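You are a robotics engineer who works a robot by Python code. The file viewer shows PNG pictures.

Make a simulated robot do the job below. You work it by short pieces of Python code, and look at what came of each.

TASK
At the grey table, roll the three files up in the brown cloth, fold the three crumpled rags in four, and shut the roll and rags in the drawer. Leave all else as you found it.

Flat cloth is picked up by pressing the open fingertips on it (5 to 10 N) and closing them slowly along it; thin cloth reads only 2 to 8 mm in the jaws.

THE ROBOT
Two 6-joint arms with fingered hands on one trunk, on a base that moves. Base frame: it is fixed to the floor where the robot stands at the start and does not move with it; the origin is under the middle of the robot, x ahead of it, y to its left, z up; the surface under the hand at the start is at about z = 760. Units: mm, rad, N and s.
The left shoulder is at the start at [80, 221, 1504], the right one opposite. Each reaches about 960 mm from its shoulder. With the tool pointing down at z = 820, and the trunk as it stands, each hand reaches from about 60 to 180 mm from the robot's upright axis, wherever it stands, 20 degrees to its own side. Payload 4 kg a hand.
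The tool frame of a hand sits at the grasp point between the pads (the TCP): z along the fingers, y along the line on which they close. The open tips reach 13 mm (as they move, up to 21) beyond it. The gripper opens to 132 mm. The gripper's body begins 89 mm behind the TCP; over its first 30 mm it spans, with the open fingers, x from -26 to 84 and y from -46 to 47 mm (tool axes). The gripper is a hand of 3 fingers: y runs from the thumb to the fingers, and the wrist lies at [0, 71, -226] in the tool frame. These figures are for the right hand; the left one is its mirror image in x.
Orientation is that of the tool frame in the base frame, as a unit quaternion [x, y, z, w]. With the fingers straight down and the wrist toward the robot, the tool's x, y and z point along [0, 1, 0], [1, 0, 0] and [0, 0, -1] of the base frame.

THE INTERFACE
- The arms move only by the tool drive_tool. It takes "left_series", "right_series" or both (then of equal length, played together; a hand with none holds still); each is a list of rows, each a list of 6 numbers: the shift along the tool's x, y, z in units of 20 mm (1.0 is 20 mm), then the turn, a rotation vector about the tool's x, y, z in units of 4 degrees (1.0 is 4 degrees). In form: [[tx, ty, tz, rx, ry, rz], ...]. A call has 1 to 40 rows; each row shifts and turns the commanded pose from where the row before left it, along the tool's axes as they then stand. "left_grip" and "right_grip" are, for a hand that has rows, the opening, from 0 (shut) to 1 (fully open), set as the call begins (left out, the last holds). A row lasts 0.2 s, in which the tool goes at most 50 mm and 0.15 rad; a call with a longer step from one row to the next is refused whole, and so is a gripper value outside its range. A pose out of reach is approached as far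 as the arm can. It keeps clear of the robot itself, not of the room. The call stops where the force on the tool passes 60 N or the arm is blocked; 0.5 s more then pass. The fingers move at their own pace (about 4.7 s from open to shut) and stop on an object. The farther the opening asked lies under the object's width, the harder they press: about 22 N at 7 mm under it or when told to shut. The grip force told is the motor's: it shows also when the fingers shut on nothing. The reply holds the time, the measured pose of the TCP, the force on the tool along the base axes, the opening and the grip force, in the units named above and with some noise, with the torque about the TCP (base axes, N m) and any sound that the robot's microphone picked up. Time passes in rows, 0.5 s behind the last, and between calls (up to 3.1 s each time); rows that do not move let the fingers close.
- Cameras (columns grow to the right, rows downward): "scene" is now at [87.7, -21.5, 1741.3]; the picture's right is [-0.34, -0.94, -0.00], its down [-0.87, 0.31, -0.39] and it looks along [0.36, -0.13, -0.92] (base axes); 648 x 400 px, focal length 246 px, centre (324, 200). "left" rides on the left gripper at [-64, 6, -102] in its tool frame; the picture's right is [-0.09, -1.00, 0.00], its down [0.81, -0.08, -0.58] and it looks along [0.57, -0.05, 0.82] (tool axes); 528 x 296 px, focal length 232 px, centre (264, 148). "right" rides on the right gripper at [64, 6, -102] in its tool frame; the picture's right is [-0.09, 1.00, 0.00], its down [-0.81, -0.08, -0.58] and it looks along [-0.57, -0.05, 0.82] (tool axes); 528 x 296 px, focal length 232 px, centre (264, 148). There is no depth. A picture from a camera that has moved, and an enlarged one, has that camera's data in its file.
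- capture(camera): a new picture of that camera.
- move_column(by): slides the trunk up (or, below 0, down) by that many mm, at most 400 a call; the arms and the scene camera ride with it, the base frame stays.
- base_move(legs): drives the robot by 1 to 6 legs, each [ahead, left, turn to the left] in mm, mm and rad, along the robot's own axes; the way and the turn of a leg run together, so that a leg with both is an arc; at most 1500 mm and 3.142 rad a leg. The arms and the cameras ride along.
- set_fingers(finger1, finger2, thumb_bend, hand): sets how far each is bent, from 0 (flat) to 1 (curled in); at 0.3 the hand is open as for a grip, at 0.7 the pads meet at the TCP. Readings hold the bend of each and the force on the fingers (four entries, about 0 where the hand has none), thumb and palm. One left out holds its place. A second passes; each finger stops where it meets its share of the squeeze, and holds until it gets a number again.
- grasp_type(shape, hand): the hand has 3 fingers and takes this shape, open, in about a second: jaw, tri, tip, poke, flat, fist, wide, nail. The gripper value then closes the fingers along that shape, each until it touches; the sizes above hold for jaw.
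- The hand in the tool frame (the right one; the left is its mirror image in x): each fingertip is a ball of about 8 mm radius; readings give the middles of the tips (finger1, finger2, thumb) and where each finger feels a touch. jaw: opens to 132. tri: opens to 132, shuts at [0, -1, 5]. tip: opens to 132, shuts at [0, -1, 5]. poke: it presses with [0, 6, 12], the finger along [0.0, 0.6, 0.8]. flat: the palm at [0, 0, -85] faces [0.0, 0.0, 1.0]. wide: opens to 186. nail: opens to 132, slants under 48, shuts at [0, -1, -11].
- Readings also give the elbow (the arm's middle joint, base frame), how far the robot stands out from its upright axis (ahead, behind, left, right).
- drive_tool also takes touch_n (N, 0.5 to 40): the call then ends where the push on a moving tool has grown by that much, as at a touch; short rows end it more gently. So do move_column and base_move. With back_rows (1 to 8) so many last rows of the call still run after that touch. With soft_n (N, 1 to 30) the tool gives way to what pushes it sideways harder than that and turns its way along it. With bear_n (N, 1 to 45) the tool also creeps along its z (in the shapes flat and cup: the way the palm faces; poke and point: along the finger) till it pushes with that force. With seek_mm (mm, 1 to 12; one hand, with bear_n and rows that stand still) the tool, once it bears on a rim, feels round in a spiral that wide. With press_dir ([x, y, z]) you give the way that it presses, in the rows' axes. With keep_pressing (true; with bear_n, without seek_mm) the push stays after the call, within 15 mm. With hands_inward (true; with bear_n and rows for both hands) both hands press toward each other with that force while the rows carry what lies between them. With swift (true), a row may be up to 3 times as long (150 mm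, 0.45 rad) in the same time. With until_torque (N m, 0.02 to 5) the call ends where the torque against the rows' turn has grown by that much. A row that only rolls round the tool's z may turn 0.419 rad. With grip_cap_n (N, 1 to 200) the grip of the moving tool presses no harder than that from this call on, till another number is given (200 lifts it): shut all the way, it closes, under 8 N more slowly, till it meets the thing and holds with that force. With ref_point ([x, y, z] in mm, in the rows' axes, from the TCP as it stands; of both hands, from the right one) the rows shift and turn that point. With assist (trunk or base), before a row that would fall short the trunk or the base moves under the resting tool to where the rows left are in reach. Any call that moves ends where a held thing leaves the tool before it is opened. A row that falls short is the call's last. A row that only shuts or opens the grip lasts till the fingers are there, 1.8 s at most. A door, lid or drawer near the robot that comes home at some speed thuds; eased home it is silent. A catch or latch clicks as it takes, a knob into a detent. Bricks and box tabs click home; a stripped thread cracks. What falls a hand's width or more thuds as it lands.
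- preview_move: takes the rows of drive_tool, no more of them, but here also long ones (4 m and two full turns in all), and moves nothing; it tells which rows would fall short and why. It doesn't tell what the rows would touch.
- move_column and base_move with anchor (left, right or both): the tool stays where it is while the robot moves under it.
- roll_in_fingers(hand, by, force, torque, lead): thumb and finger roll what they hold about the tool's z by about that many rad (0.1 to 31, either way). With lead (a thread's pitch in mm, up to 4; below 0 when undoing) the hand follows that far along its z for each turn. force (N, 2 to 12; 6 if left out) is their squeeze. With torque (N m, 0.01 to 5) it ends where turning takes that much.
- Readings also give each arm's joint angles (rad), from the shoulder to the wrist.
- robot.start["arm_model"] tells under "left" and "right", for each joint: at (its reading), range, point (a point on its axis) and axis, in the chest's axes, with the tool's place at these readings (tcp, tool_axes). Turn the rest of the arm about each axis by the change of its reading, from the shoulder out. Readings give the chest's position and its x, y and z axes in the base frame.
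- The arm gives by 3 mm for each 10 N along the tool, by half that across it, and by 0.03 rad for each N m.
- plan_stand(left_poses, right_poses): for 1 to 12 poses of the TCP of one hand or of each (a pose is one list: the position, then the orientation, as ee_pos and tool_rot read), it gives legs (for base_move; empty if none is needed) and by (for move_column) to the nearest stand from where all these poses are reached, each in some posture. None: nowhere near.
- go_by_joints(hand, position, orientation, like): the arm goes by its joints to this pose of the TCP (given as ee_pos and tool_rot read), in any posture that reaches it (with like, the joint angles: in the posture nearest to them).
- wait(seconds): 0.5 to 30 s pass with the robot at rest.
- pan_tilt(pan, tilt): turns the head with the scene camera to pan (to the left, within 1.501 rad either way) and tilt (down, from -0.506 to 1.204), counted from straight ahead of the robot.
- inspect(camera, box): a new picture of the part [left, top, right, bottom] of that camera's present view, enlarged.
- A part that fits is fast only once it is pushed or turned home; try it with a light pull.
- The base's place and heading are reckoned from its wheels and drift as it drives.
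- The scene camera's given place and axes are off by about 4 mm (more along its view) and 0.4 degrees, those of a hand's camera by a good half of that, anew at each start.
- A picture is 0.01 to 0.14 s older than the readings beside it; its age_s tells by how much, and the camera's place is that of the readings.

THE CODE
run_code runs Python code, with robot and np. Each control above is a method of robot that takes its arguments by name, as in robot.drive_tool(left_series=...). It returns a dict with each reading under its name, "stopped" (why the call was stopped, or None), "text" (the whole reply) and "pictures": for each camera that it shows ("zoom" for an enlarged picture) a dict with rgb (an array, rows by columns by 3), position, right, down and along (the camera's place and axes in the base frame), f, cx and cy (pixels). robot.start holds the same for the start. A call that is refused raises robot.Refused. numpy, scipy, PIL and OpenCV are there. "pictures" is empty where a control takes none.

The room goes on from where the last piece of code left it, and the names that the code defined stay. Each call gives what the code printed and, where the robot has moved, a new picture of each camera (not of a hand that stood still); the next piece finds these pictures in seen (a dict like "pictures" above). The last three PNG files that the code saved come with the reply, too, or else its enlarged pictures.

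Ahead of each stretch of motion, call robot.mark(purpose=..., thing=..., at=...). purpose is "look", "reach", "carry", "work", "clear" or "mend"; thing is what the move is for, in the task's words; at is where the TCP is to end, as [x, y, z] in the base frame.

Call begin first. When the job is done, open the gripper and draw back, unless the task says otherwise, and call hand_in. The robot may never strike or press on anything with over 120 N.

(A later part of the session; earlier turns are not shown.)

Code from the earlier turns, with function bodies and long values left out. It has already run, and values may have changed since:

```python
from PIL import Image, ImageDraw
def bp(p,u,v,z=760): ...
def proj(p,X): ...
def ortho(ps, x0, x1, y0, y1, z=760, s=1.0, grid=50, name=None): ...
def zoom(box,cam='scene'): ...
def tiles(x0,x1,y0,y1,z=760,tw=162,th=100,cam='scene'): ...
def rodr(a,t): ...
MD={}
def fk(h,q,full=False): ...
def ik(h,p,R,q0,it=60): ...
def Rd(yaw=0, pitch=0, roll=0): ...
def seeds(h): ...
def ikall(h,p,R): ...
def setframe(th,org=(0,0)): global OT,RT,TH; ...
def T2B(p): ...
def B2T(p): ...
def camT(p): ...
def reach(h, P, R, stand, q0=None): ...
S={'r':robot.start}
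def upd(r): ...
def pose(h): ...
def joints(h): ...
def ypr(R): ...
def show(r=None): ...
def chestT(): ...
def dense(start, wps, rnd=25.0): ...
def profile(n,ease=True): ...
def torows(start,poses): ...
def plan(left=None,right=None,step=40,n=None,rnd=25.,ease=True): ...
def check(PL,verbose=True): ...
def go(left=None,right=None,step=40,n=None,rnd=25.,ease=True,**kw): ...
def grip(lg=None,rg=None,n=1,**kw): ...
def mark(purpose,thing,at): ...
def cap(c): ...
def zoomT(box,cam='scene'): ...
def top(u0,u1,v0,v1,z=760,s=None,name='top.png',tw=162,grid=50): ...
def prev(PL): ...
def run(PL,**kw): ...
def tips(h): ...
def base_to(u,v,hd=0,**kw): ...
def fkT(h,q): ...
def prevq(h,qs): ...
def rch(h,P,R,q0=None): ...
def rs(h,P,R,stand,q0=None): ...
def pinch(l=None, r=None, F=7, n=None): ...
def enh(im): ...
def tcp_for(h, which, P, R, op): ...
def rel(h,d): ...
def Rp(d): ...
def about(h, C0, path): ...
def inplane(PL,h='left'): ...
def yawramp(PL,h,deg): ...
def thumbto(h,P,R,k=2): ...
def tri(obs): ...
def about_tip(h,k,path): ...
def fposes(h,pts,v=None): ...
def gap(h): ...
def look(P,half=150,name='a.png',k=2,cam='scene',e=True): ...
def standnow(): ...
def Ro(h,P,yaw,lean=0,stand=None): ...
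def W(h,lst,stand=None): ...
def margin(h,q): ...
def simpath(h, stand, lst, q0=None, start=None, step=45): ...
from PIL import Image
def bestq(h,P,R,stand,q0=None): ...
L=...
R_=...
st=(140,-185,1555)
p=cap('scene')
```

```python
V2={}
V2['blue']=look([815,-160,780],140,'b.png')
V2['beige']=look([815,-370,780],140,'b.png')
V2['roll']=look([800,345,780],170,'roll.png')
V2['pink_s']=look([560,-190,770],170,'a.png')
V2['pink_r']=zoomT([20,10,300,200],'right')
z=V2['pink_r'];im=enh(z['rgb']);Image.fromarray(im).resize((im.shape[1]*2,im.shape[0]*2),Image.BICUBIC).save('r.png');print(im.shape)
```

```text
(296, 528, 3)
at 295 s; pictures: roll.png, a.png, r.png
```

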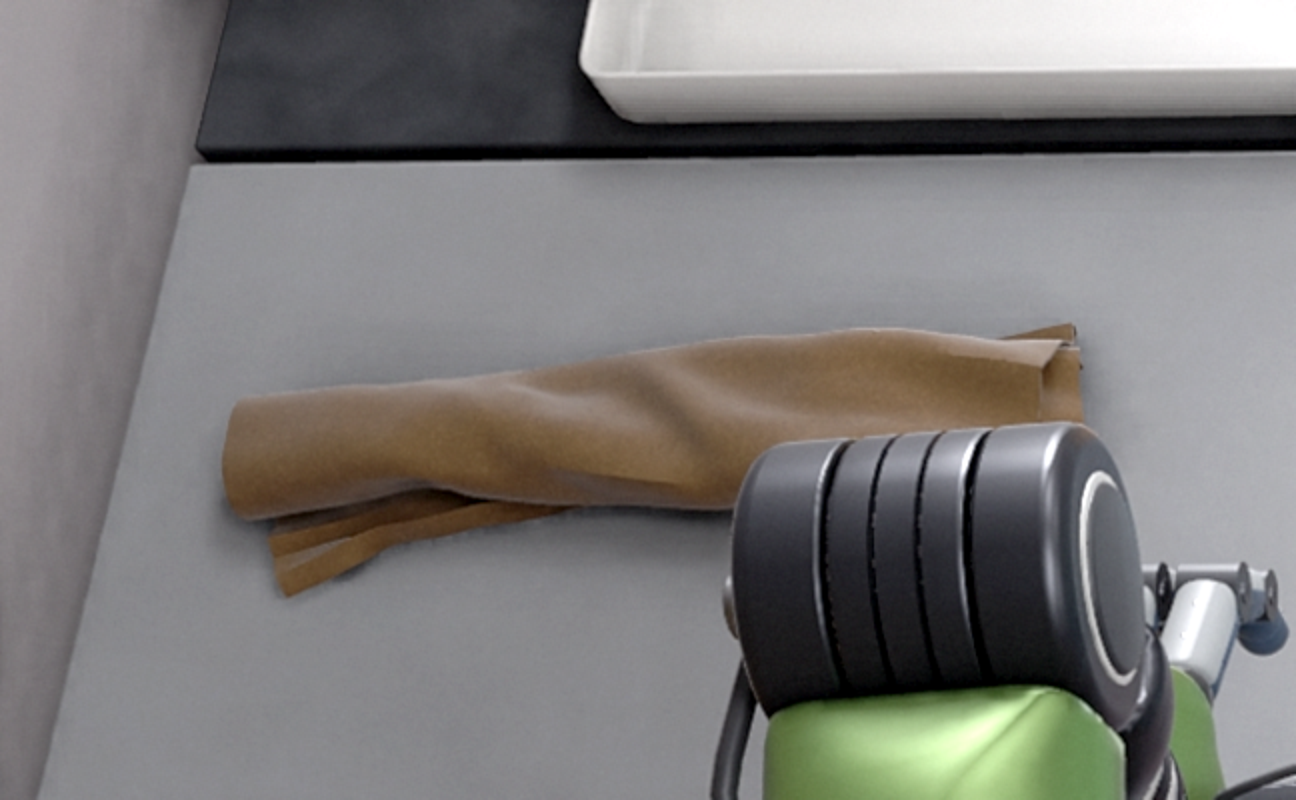

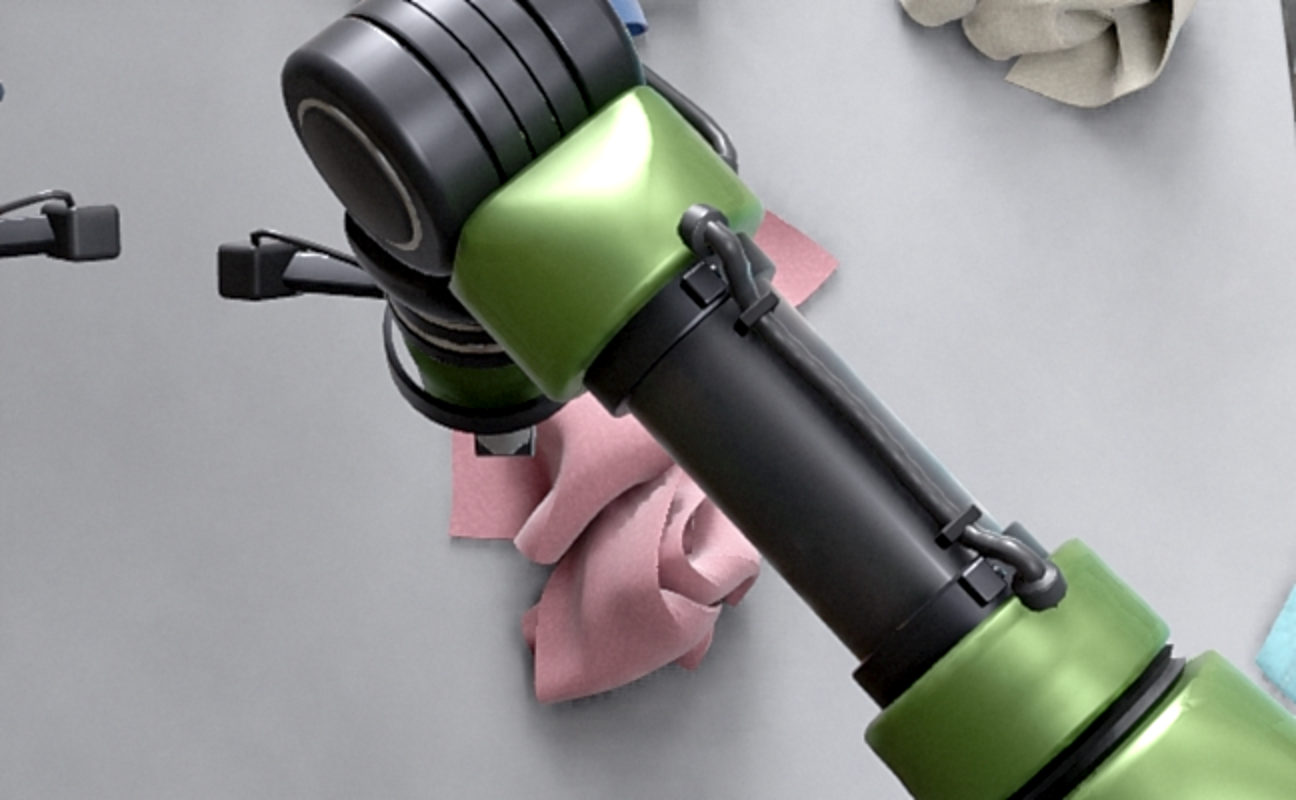

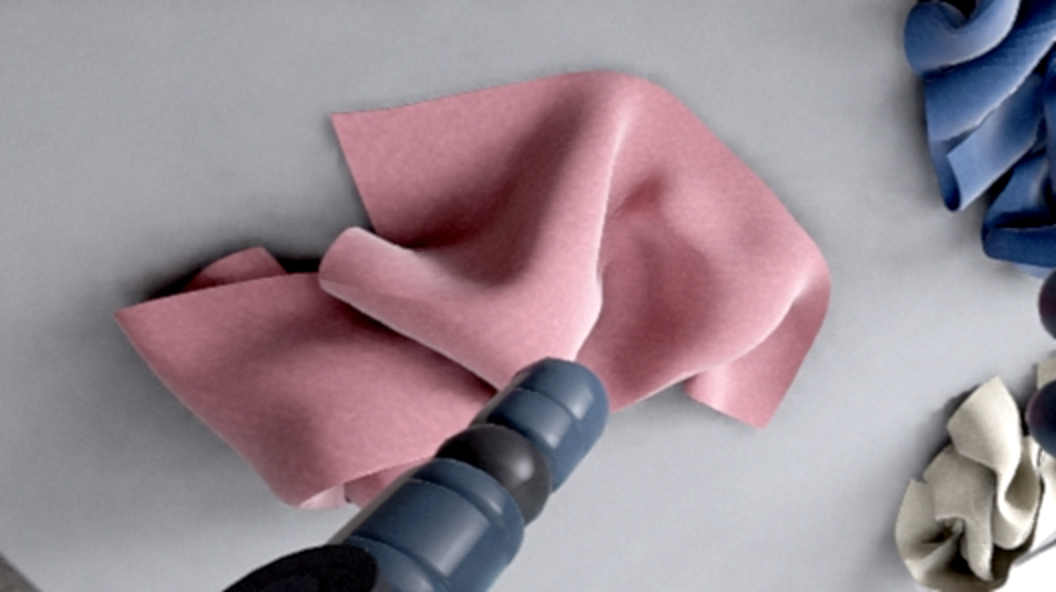

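```python
s,rr=V2['pink_s'],V2['pink_r']
for n,a,b in [('A',(837,262),(762,428)),('B',(451,537),(332,114)),('C',(541,703),(116,316))]:
    print(n,tri([(s,a[0]/2,a[1]/2),(rr,b[0]/2,b[1]/2)]),bp(s,a[0]/2,a[1]/2,762).round(),bp(rr,b[0]/2,b[1]/2,762).round())
print('ridge end',tri([(s,520/2,550/2),(rr,335/2,250/2)]))
_=ortho([rr],420,720,-330,-50,763,3.3,50,'top.png')
_=ortho([s],420,720,-330,-50,763,3.3,50,'top2.png')
```

```text
A (array([ 623.4, -271. ,  766.1]), [3.3, 3.3]) [ 629. -272.  762.] [ 621. -273.  762.]
B (array([ 504. , -105.3,  766.1]), [0.2, 0.2]) [ 505. -105.  762.] [ 504. -106.  762.]
C (array([ 432.1, -143.9,  775.5]), [0.1, 0.1]) [ 435. -144.  762.] [ 428. -148.  762.]
ridge end (array([ 491.2, -135.7,  793.4]), [0.1, 0.1])
at 295 s; pictures: top.png, top2.png
```

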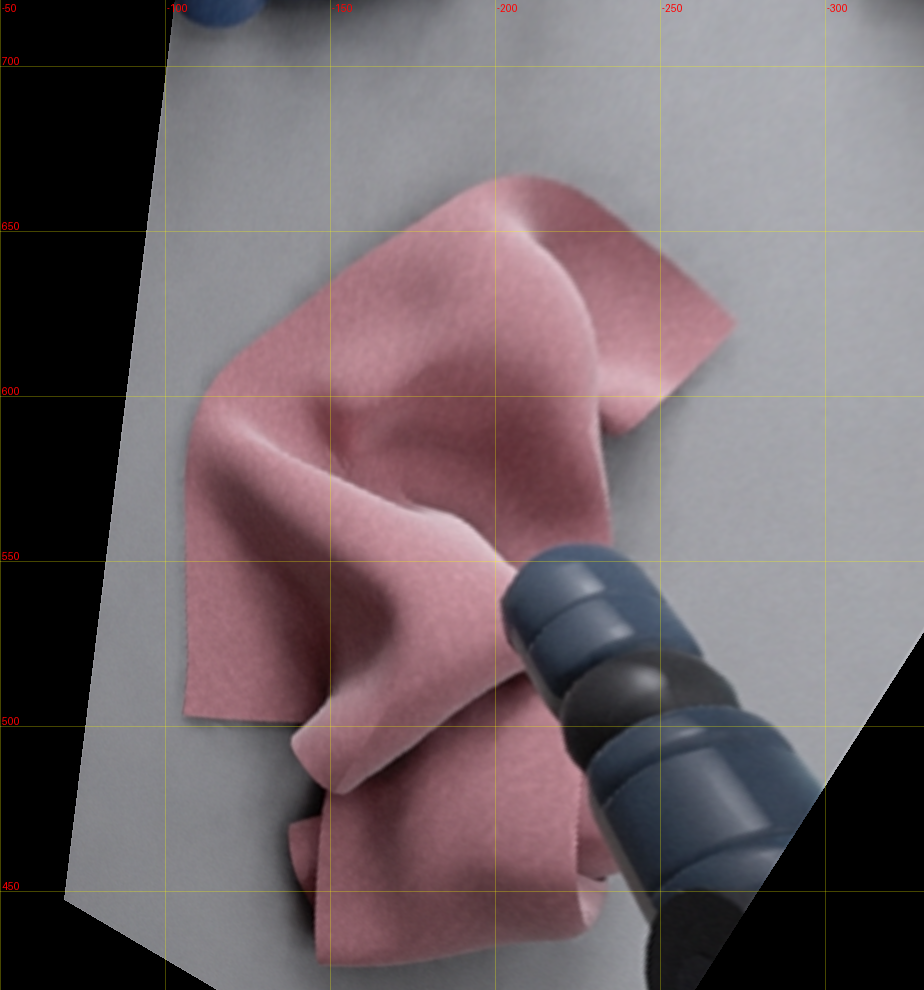

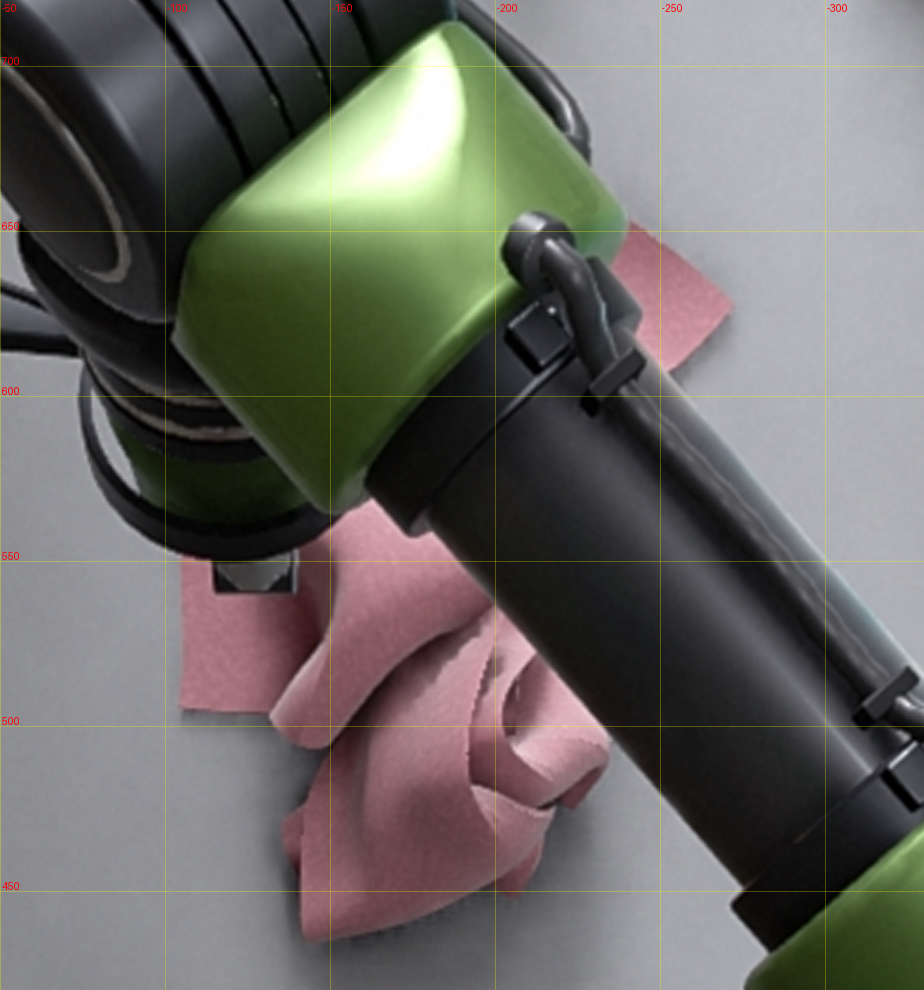

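```python
def spheres(h,p,R,op=30):
    s=1 if h=='right' else -1
    L=[((68*s,6,-105),22),((45*s,3,-125),18),((0,0,-115),50),((0,25,-165),50),((0,71,-226),58),((0,op/2+8,0),20),((0,-op/2-8,0),10),((0,op/4+30,-55),28),((0,-op/4-32,-55),20)]
    return np.array([p+R@np.array(a,float) for a,b in L]),np.array([b for a,b in L])
def clear(PL,lo=30,ro=30):
    n=len(next(iter(PL.values())));out=[]
    for i in range(n):
        a,ra=spheres('left',*(PL['left'][i] if 'left' in PL else pose('left')),lo)
        b,rb=spheres('right',*(PL['right'][i] if 'right' in PL else pose('right')),ro)
        out.append((np.linalg.norm(a[:,None]-b[None],axis=2)-ra[:,None]-rb[None]).min())
    return np.round(out).astype(int)
PL=plan(left=W('left',[(555,5,905,70,12),(531,-131,835,135,0)]),right=W('right',[(610,-225,905,-55,12),(624,-238,835,-90,0)]),step=42)
print(clear(PL),prev(PL))
if clear(PL).min()>15:
    mark('reach','pink rag',[531,-131,835])
    run(PL,lg=30,rg=28)
    for h in ('left','right'):
        z=cap(h);im=enh(z['rgb']);Image.fromarray(im).resize((1056,592),Image.BICUBIC).save(h+'.png')
```

```text
[ 23  24  27  33  40  50  62  75  90 107 117 109  99  85  72  60  51  44
  39  37  36] []
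t 299.4 stopped: None | base [ 135. -174.] -0.2 chest z 1554.9
  left [ 531.8 -131.6  835.2] ypr [ 1.348e+02 -1.000e-01  0.000e+00] open 29.2 gripF 0.0 F [1.2 2.9 2.3] ff [0.0, 0.0, 0.0, 0.1, 0.1, 0.1] q [-0.44 -0.19  1.52  0.35 -0.69  2.59]
  right [ 624.2 -238.3  835. ] ypr [-90.   -0.1   0.2] open 28.6 gripF 0.2 F [-2.8 -3.1 -2.3] ff [0.1, 0.1, 0.0, 0.0, 0.0, 0.0] q [-0.22  0.16  1.14  0.73 -1.22  1.55]
   left joints allow a turn about the tool's z of: [5.934, -0.175] | right joints allow a turn about the tool's z of: [1.047, -4.887]
at 299 s; pictures: scene, right, left, left.png, right.png
```

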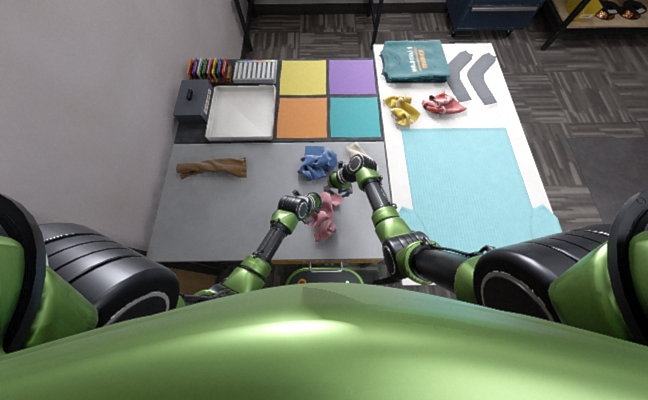

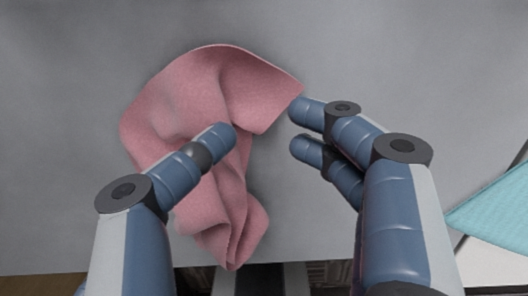

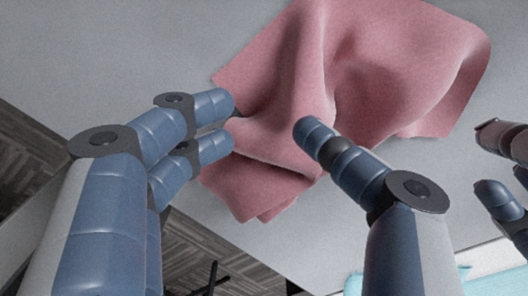

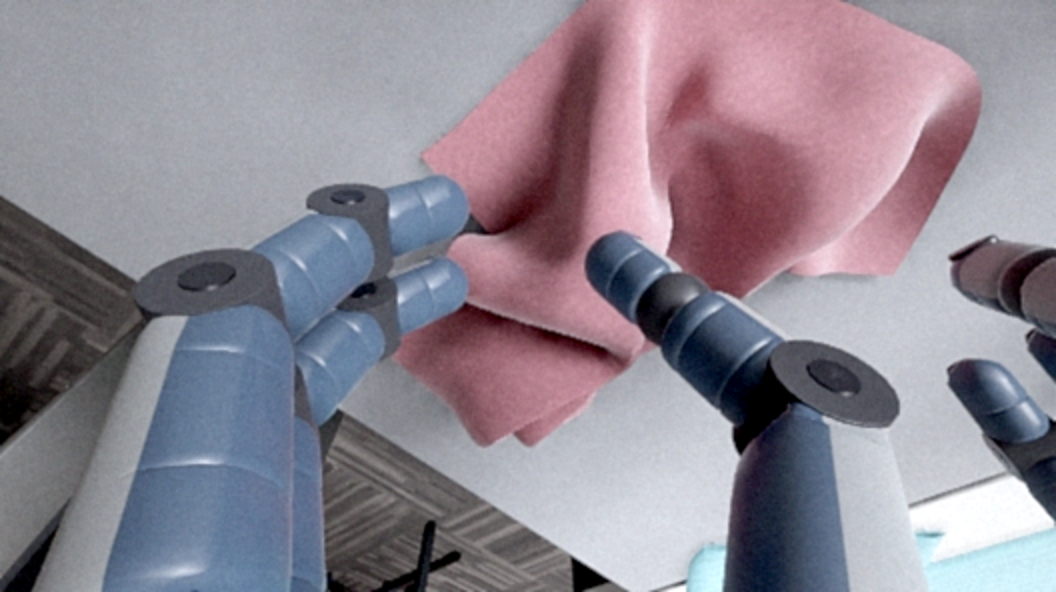

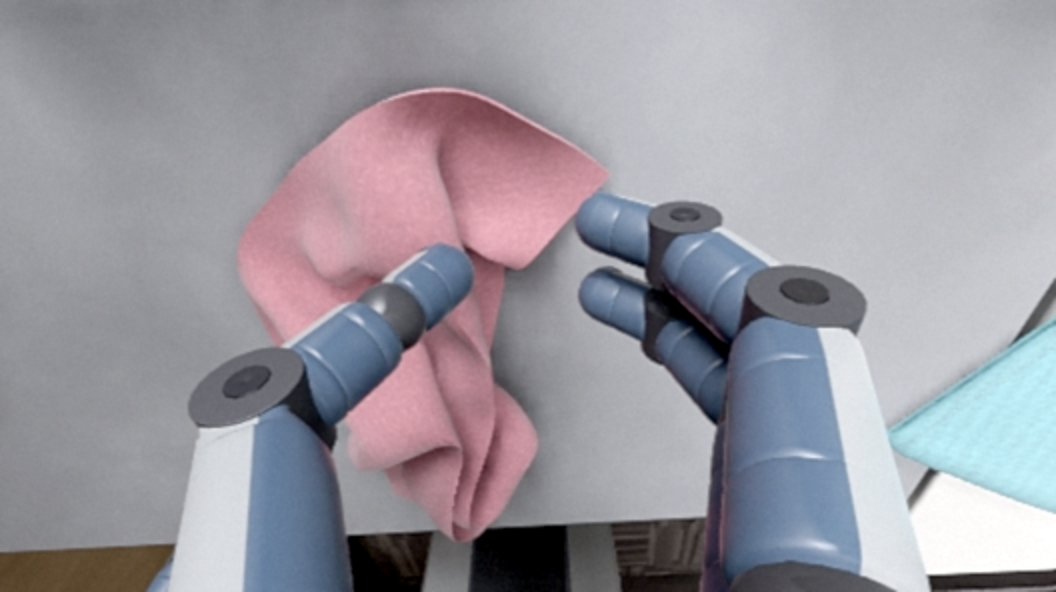

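```python
def landing(h,P=None,R=None,op=None,z=762,name=None,box=None,pic=None):
    p0,R0_=pose(h);P=p0 if P is None else np.array(P,float);R=R0_ if R is None else R
    op=gap(h)-16.6 if op is None else op
    T=[P+R@np.array(a) for a in([12,op/2+8.3,5],[-12,op/2+8.3,5],[0,-op/2-8.3,5])]
    pic=pic or cap(h);k=2
    im=Image.fromarray(enh(pic['rgb'])).resize((pic['rgb'].shape[1]*k,pic['rgb'].shape[0]*k),Image.BICUBIC);D=ImageDraw.Draw(im)
    for t in T:
        a=np.linspace(0,6.3,20);c=np.c_[t[0]+6*np.cos(a),t[1]+6*np.sin(a),np.full(20,z)]
        D.line([tuple(x*k) for x in proj(pic,c)],fill=(0,255,0),width=2)
    im.save(name or h+'.png');return pic
pl=landing('left');pr=landing('right')
print('A',bp(pr,608/2,175/2,762).round(),tri([(pr,304,87.5),(V2['pink_r'],381,214)]),'B',bp(pl,421/2,157/2,762).round(),tri([(pl,210.5,78.5),(V2['pink_r'],166,57)]))
print('ridge foot',bp(pr,455/2,210/2,764).round(),bp(pr,440/2,160/2,775).round())
```

```text
A [ 619. -269.  762.] (array([ 620.4, -269.4,  765.9]), [0.8, 0.8]) B [ 503. -101.  762.] (array([ 503.9, -103.3,  764.1]), [2.1, 2.1])
ridge foot [ 611. -207.  764.] [ 635. -208.  775.]
at 299 s; pictures: left.png, right.png
```

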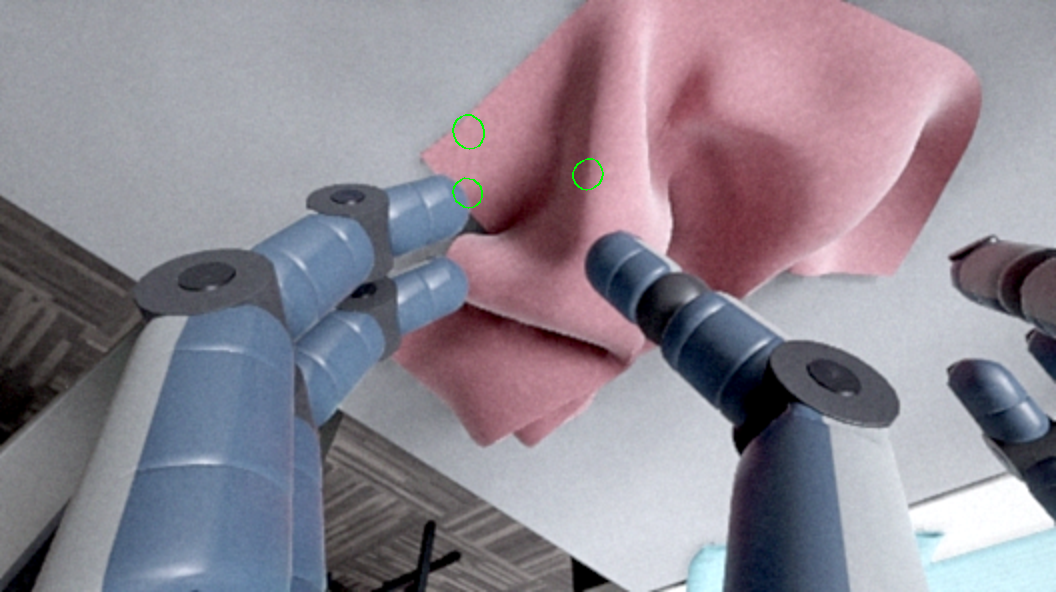

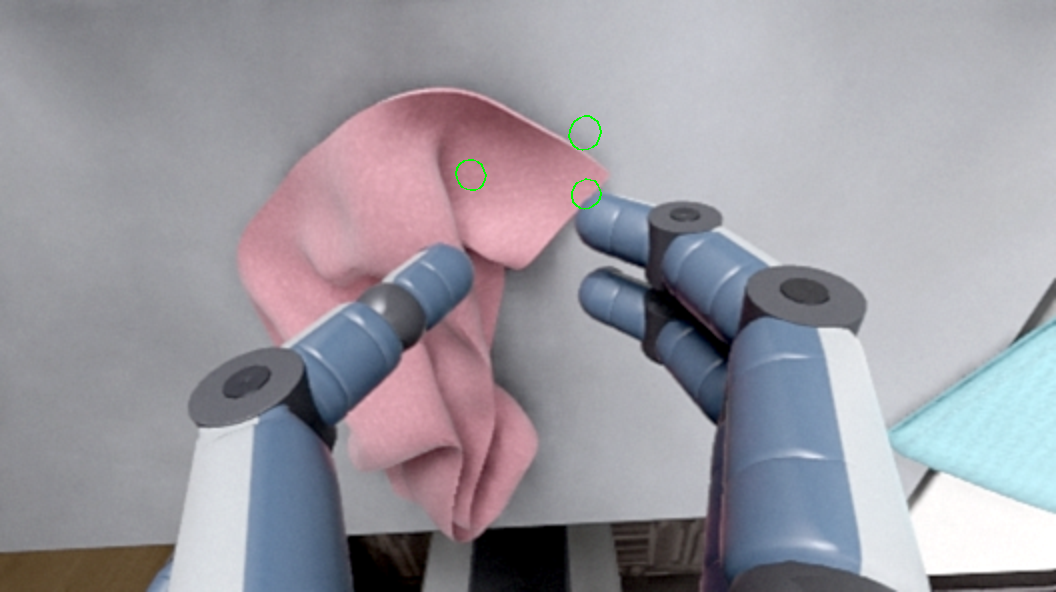

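```python
mark('reach','pink rag',[531,-130,775])
go(left=W('left',[(526,-125,792,135,0),(529,-128,781,135,0),(531,-130,775.5,135,0)]),right=W('right',[(620,-238,792,-90,0),(619,-233,781,-90,0),(619,-230,775.5,-90,0)]),step=16,rnd=6)
mark('work','pink rag',[531,-130,774])
pinch(l=30,r=28)
print(gap('left'),gap('right'))
for h in ('left','right'):
    z=cap(h);im=enh(z['rgb']);Image.fromarray(im).resize((1056,592),Image.BICUBIC).save(h+'.png')
```

```text
t 301.2 stopped: None | base [ 135. -174.] -0.2 chest z 1554.9
  left [ 530.8 -129.7  775.8] ypr [ 1.353e+02 -1.000e-01  0.000e+00] open 29.2 gripF 0.0 F [1.8 2.6 3.9] ff [0.1, 0.0, 0.0, 0.0, 0.1, 0.0] q [-0.44 -0.12  1.26  0.45 -0.52  2.47]
  right [ 619.3 -230.1  776.1] ypr [-90.   -0.1   0.1] open 28.6 gripF 0.0 F [-1.3 -4.3 -1. ] ff [0.0, 0.0, 0.0, 0.1, 0.0, 0.1] q [-0.24  0.26  0.8   0.81 -1.04  1.39]
   left joints allow a turn about the tool's z of: [5.76, 0.0] | right joints allow a turn about the tool's z of: [1.047, -0.698]
t 302.3 stopped: None | base [ 135. -174.] -0.2 chest z 1555.0
  left [ 530.5 -129.8  775.4] ypr [135.3  -0.3  -0. ] open 29.6 gripF 0.1 F [1.5 2.5 6.1] ff [0.0, 0.0, 0.1, 0.0, 0.1, 0.0] q [-0.43 -0.12  1.26  0.46 -0.51  2.47]
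  right [ 619.5 -229.3  775.4] ypr [-90.   -0.2   0.2] open 27.9 gripF 0.2 F [-3.6 -4.1  8.9] ff [0.1, 0.0, 0.0, 0.0, 0.1, 0.0] q [-0.24  0.27  0.78  0.82 -1.03  1.38]
   left joints allow a turn about the tool's z of: [5.76, 0.0] | right joints allow a turn about the tool's z of: [1.047, -0.524]
t 304.5 stopped: None | base [ 135. -174.] -0.2 chest z 1554.8
  left [ 531.5 -130.1  776. ] ypr [135.3  -0.3  -0. ] open 0.0 gripF 22.0 F [2.3 2.5 5.7] ff [0.0, 0.0, 0.0, 0.0, 0.0, 0.1] q [-0.43 -0.12  1.26  0.46 -0.52  2.47]
  right [ 620.  -230.   773.6] ypr [-90.   -0.1   0.2] open 0.0 gripF 22.0 F [-2.2 -4.1  2.9] ff [0.1, 0.0, 0.0, 0.0, 0.0, 0.0] q [-0.24  0.27  0.78  0.82 -1.03  1.37]
   left joints allow a turn about the tool's z of: [5.76, 0.0] | right joints allow a turn about the tool's z of: [1.047, -0.524]
8.3 2.9
at 305 s; pictures: scene, right, left, left.png, right.png
```

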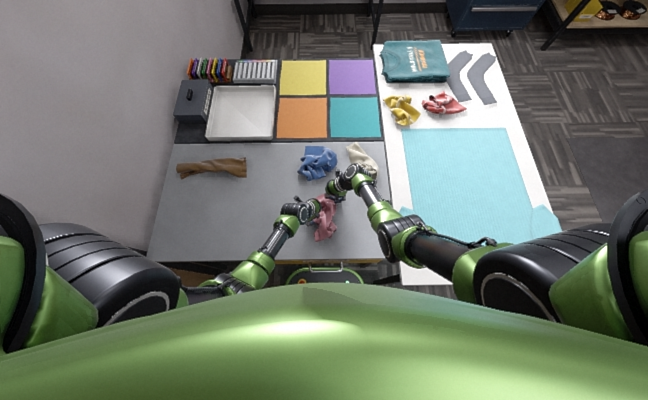

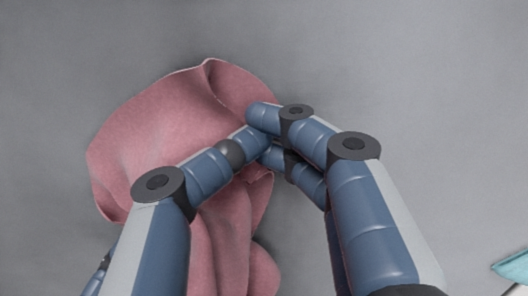

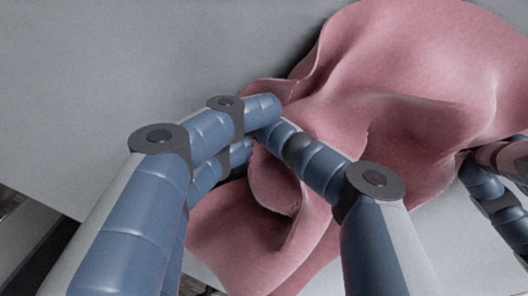

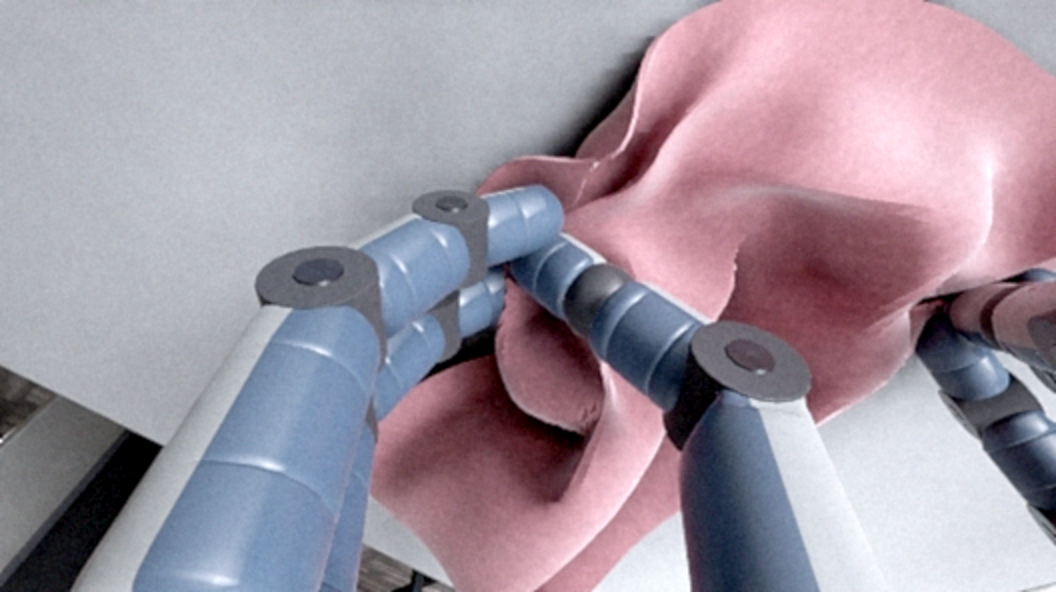

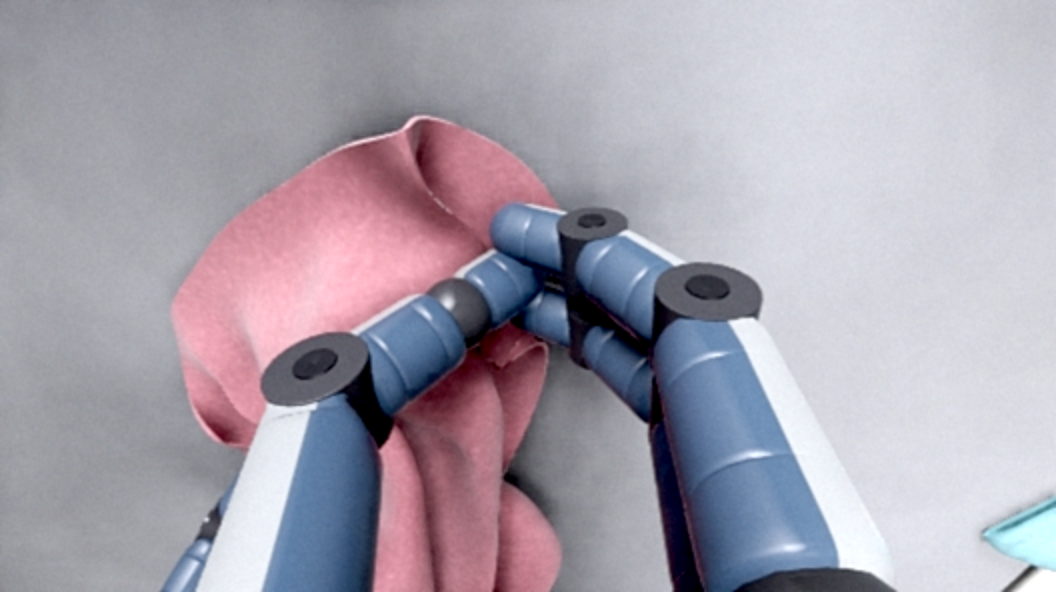

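```python
def hands(hs=('left','right')):
    for h in hs:
        z=cap(h);im=enh(z['rgb']);Image.fromarray(im).resize((1056,592),Image.BICUBIC).save(h+'.png');S[h+'_pic']=z
    print('gaps',gap('left'),gap('right'))
mark('work','pink rag',[533,-131,810])
go(left=W('left',[(533,-132,808,135,0)]),right=W('right',[(619,-229,808,-90,0)]),step=12)
hands();z=look([560,-190,790],150,'a.png')
```

```text
t 305.8 stopped: None | base [ 135. -174.] -0.2 chest z 1554.9
  left [ 532.8 -131.7  806.3] ypr [ 1.348e+02  2.000e-01 -1.000e-01] open 0.0 gripF 22.0 F [1.2 2.2 1.7] ff [0.0, 0.0, 0.1, 0.1, 0.0, 0.0] q [-0.44 -0.15  1.4   0.38 -0.61  2.55]
  right [ 618.3 -228.8  806.8] ypr [-90.    0.   -0.3] open 0.0 gripF 21.3 F [-1.7 -3.3 -2.5] ff [0.0, 0.0, 0.0, 0.0, 0.0, 0.0] q [-0.25  0.2   1.    0.76 -1.14  1.5 ]
   left joints allow a turn about the tool's z of: [5.934, -0.175] | right joints allow a turn about the tool's z of: [1.047, -1.396]
gaps 7.6 2.6
at 306 s; pictures: scene, right, left, left.png, right.png, a.png
```

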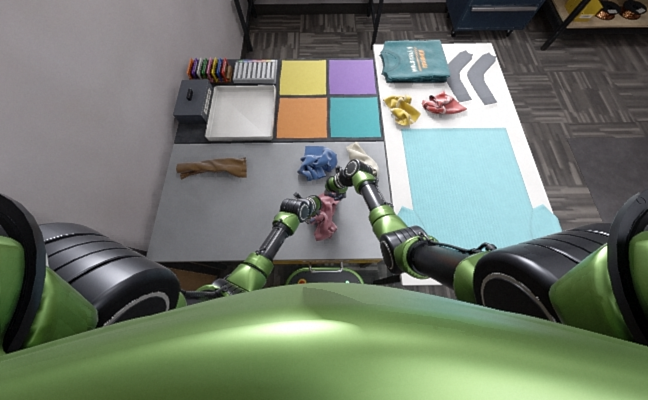

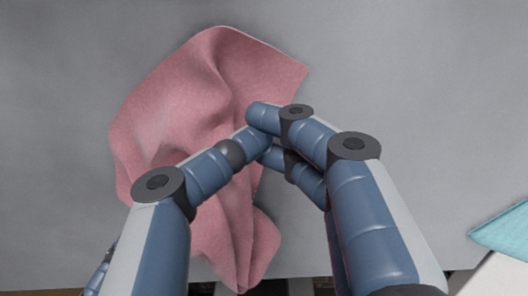

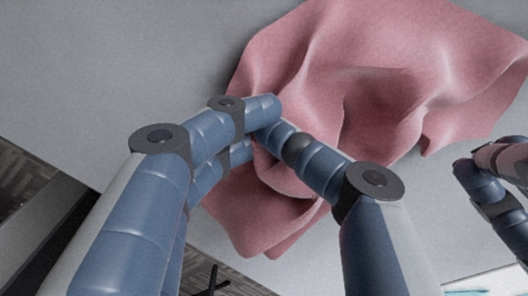

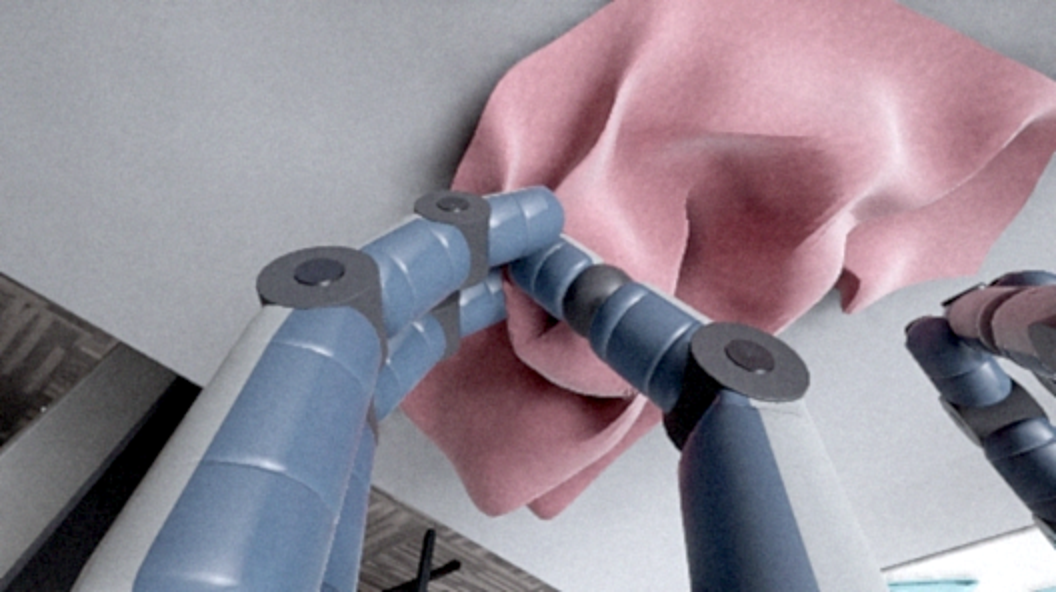

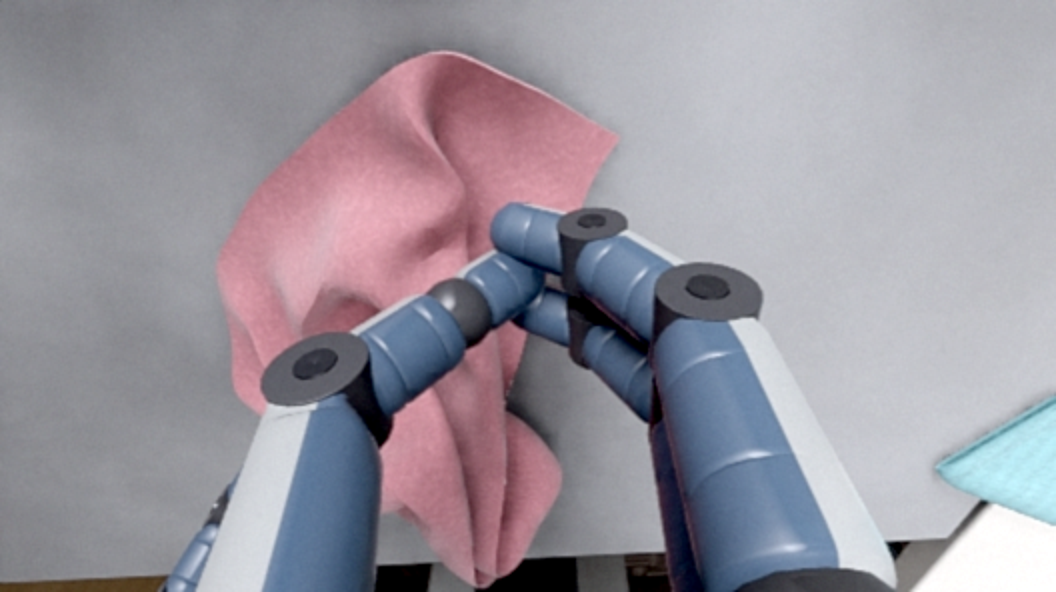

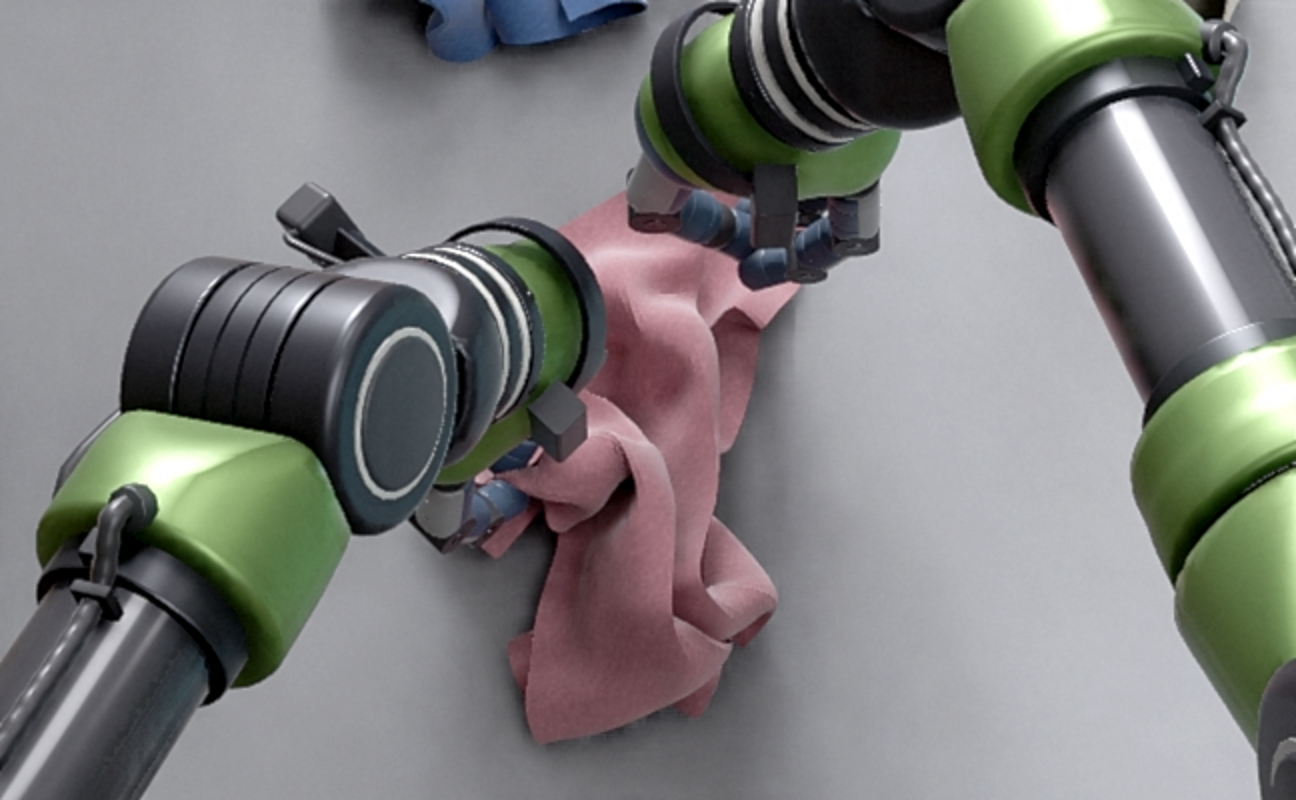

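```python
print(S['r']['text'])
print([k for k in robot.start.keys()])
print('A',bp(S['right_pic'],619/2,134/2,762).round(), 'B tip',bp(z,495/2,557/2,762).round(),bp(z,495/2,557/2,785).round())
zl=zoomT([180,60,380,200],'left');Image.fromarray(enh(zl['rgb'])).resize((1056,592),Image.BICUBIC).save('zl.png')
z2=look([525,-135,790],70,'a.png')
```

```text
time: 305.8
left_ee_pos: [502.6, -220.5, 806.3]
left_tool_rot: [-0.301, 0.954, 0.002, 0.0]
left_contact_force: [1.6, 2.0, 1.7]
left_ft_torque: [-0.38, 0.25, -0.17]
left_opening: 0.0
left_grip_force: 22.0
left_shape: jaw
left_bend: [0.73, 0.7, 0.7]
left_finger forces: [0.0, 0.0, 0.1, 0.1, 0.0, 0.0]
left_fingertips: [[-12.0, -0.7, 4.6], [12.6, 6.9, 6.0], [0.0, -4.5, 2.8]]
left_joint angles: [-0.44, -0.154, 0.0, 1.398, 0.384, -0.613, 2.548]
left_elbow: [205.0, 16.0, 1179.0]
right_ee_pos: [570.3, -330.7, 806.8]
right_tool_rot: [0.996, -0.085, -0.003, 0.0]
right_contact_force: [-2.2, -3.0, -2.5]
right_ft_torque: [0.47, -0.21, -0.02]
right_opening: 0.0
right_grip_force: 21.3
right_shape: jaw
right_bend: [0.73, 0.73, 0.74]
right_finger forces: [0.0, 0.0, 0.0, 0.0, 0.0, 0.0]
right_fingertips: [[11.9, -0.3, 3.9], [-12.5, 0.7, 3.8], [0.3, -2.4, 0.6]]
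right_joint angles: [-0.246, 0.195, 0.0, 0.998, 0.761, -1.136, 1.501]
right_elbow: [255.0, -422.0, 1195.0]
left joints allow a turn about the tool's z of: [5.934, -0.175]
right joints allow a turn about the tool's z of: [1.047, -1.396]
trunk travel left (down, up): [-807.0, 33.0]
robot x, y, heading: [103.4, -194.9, -0.174]
stands out: [570.0, 290.0, 320.0, 310.0]
chest position: [107.3, -199.0, 1554.9]
chest axes: [[0.9848, -0.1736, -0.0019], [0.1736, 0.9848, -0.0001], [0.0019, -0.0003, 1.0]]
head pan, tilt: [0.0, 1.199]
['stopped', 'text', 'time', 'left_ee_pos', 'left_tool_rot', 'left_contact_force', 'left_ft_torque', 'left_opening', 'left_grip_force', 'left_shape', 'left_bend', 'left_finger forces', 'left_fingertips', 'left_joint angles', 'left_elbow', 'right_ee_pos', 'right_tool_rot', 'right_contact_force', 'right_ft_torque', 'right_opening', 'right_grip_force', 'right_shape', 'right_bend', 'right_finger forces', 'right_fingertips', 'right_joint angles', 'right_elbow', 'trunk travel left (down, up)', 'robot x, y, heading', 'stands out', 'chest position', 'chest axes', 'head pan, tilt', 'pictures', 'arm_model']
A [ 637. -259.  762.] B tip [ 510. -130.  762.] [ 504. -131.  785.]
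at 306 s; pictures: zl.png, a.png
```

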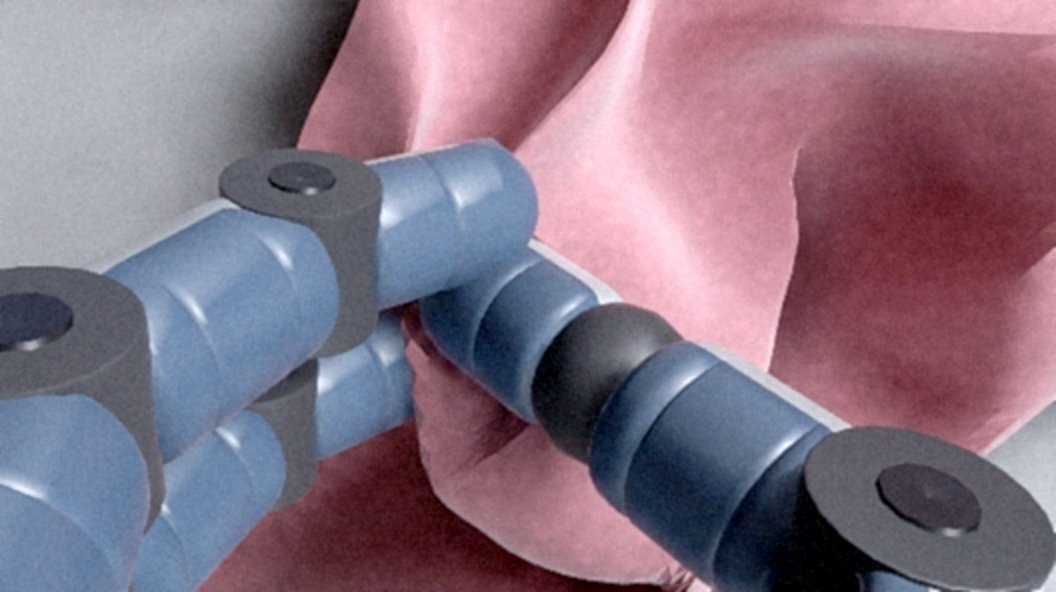

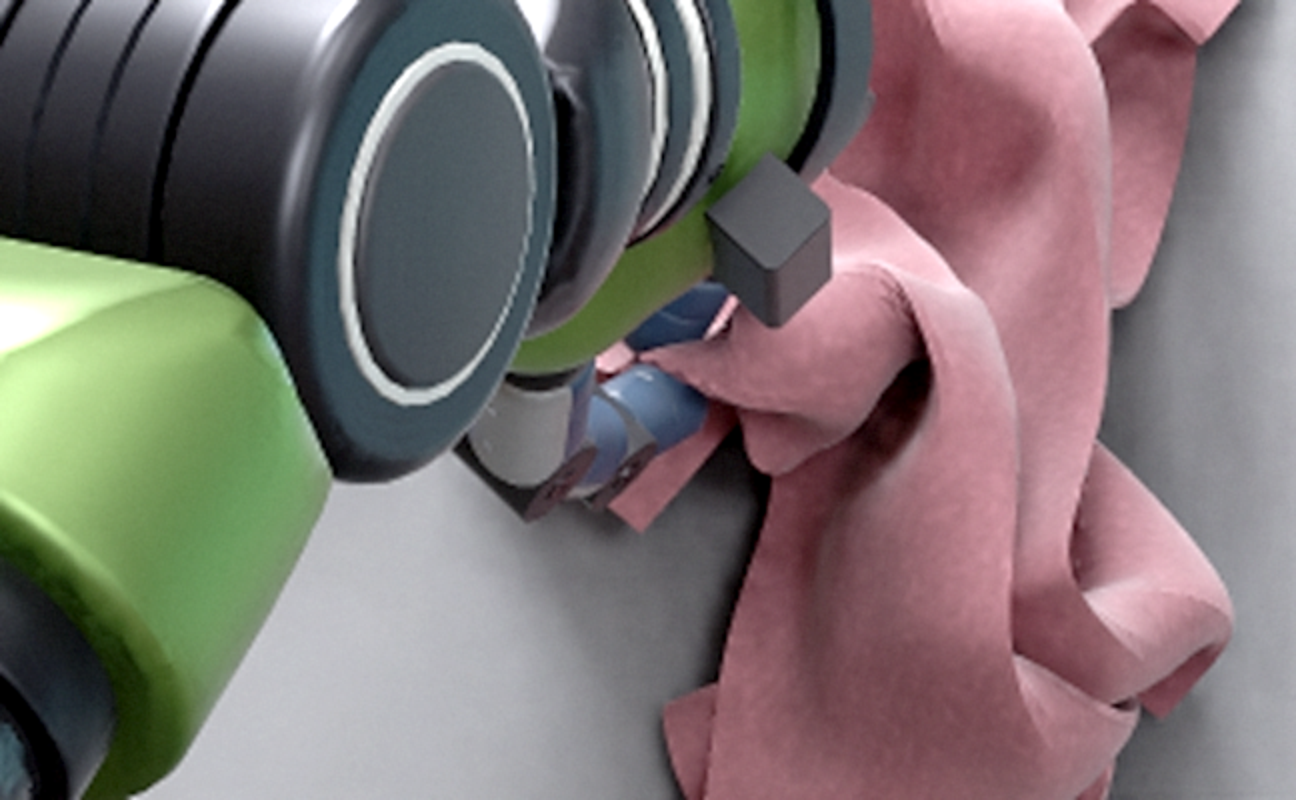

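```python
pr=S['right_pic']
_=ortho([pr],560,700,-300,-150,763,6,20,'top.png')
pl=S['left_pic']
print('A by left cam',bp(pl,975/2,273/2,762).round())
for px in [(619,134),(588,200),(540,90),(460,53),(465,200),(430,120)]: print(px,bp(pr,px[0]/2,px[1]/2,763).round())
```

```text
A by left cam [ 642. -261.  762.]
(619, 134) [ 637. -259.  763.]
(588, 200) [ 616. -249.  763.]
(540, 90) [ 652. -236.  763.]
(460, 53) [ 664. -214.  763.]
(465, 200) [ 620. -208.  763.]
(430, 120) [ 647. -202.  763.]
at 306 s; pictures: top.png
```

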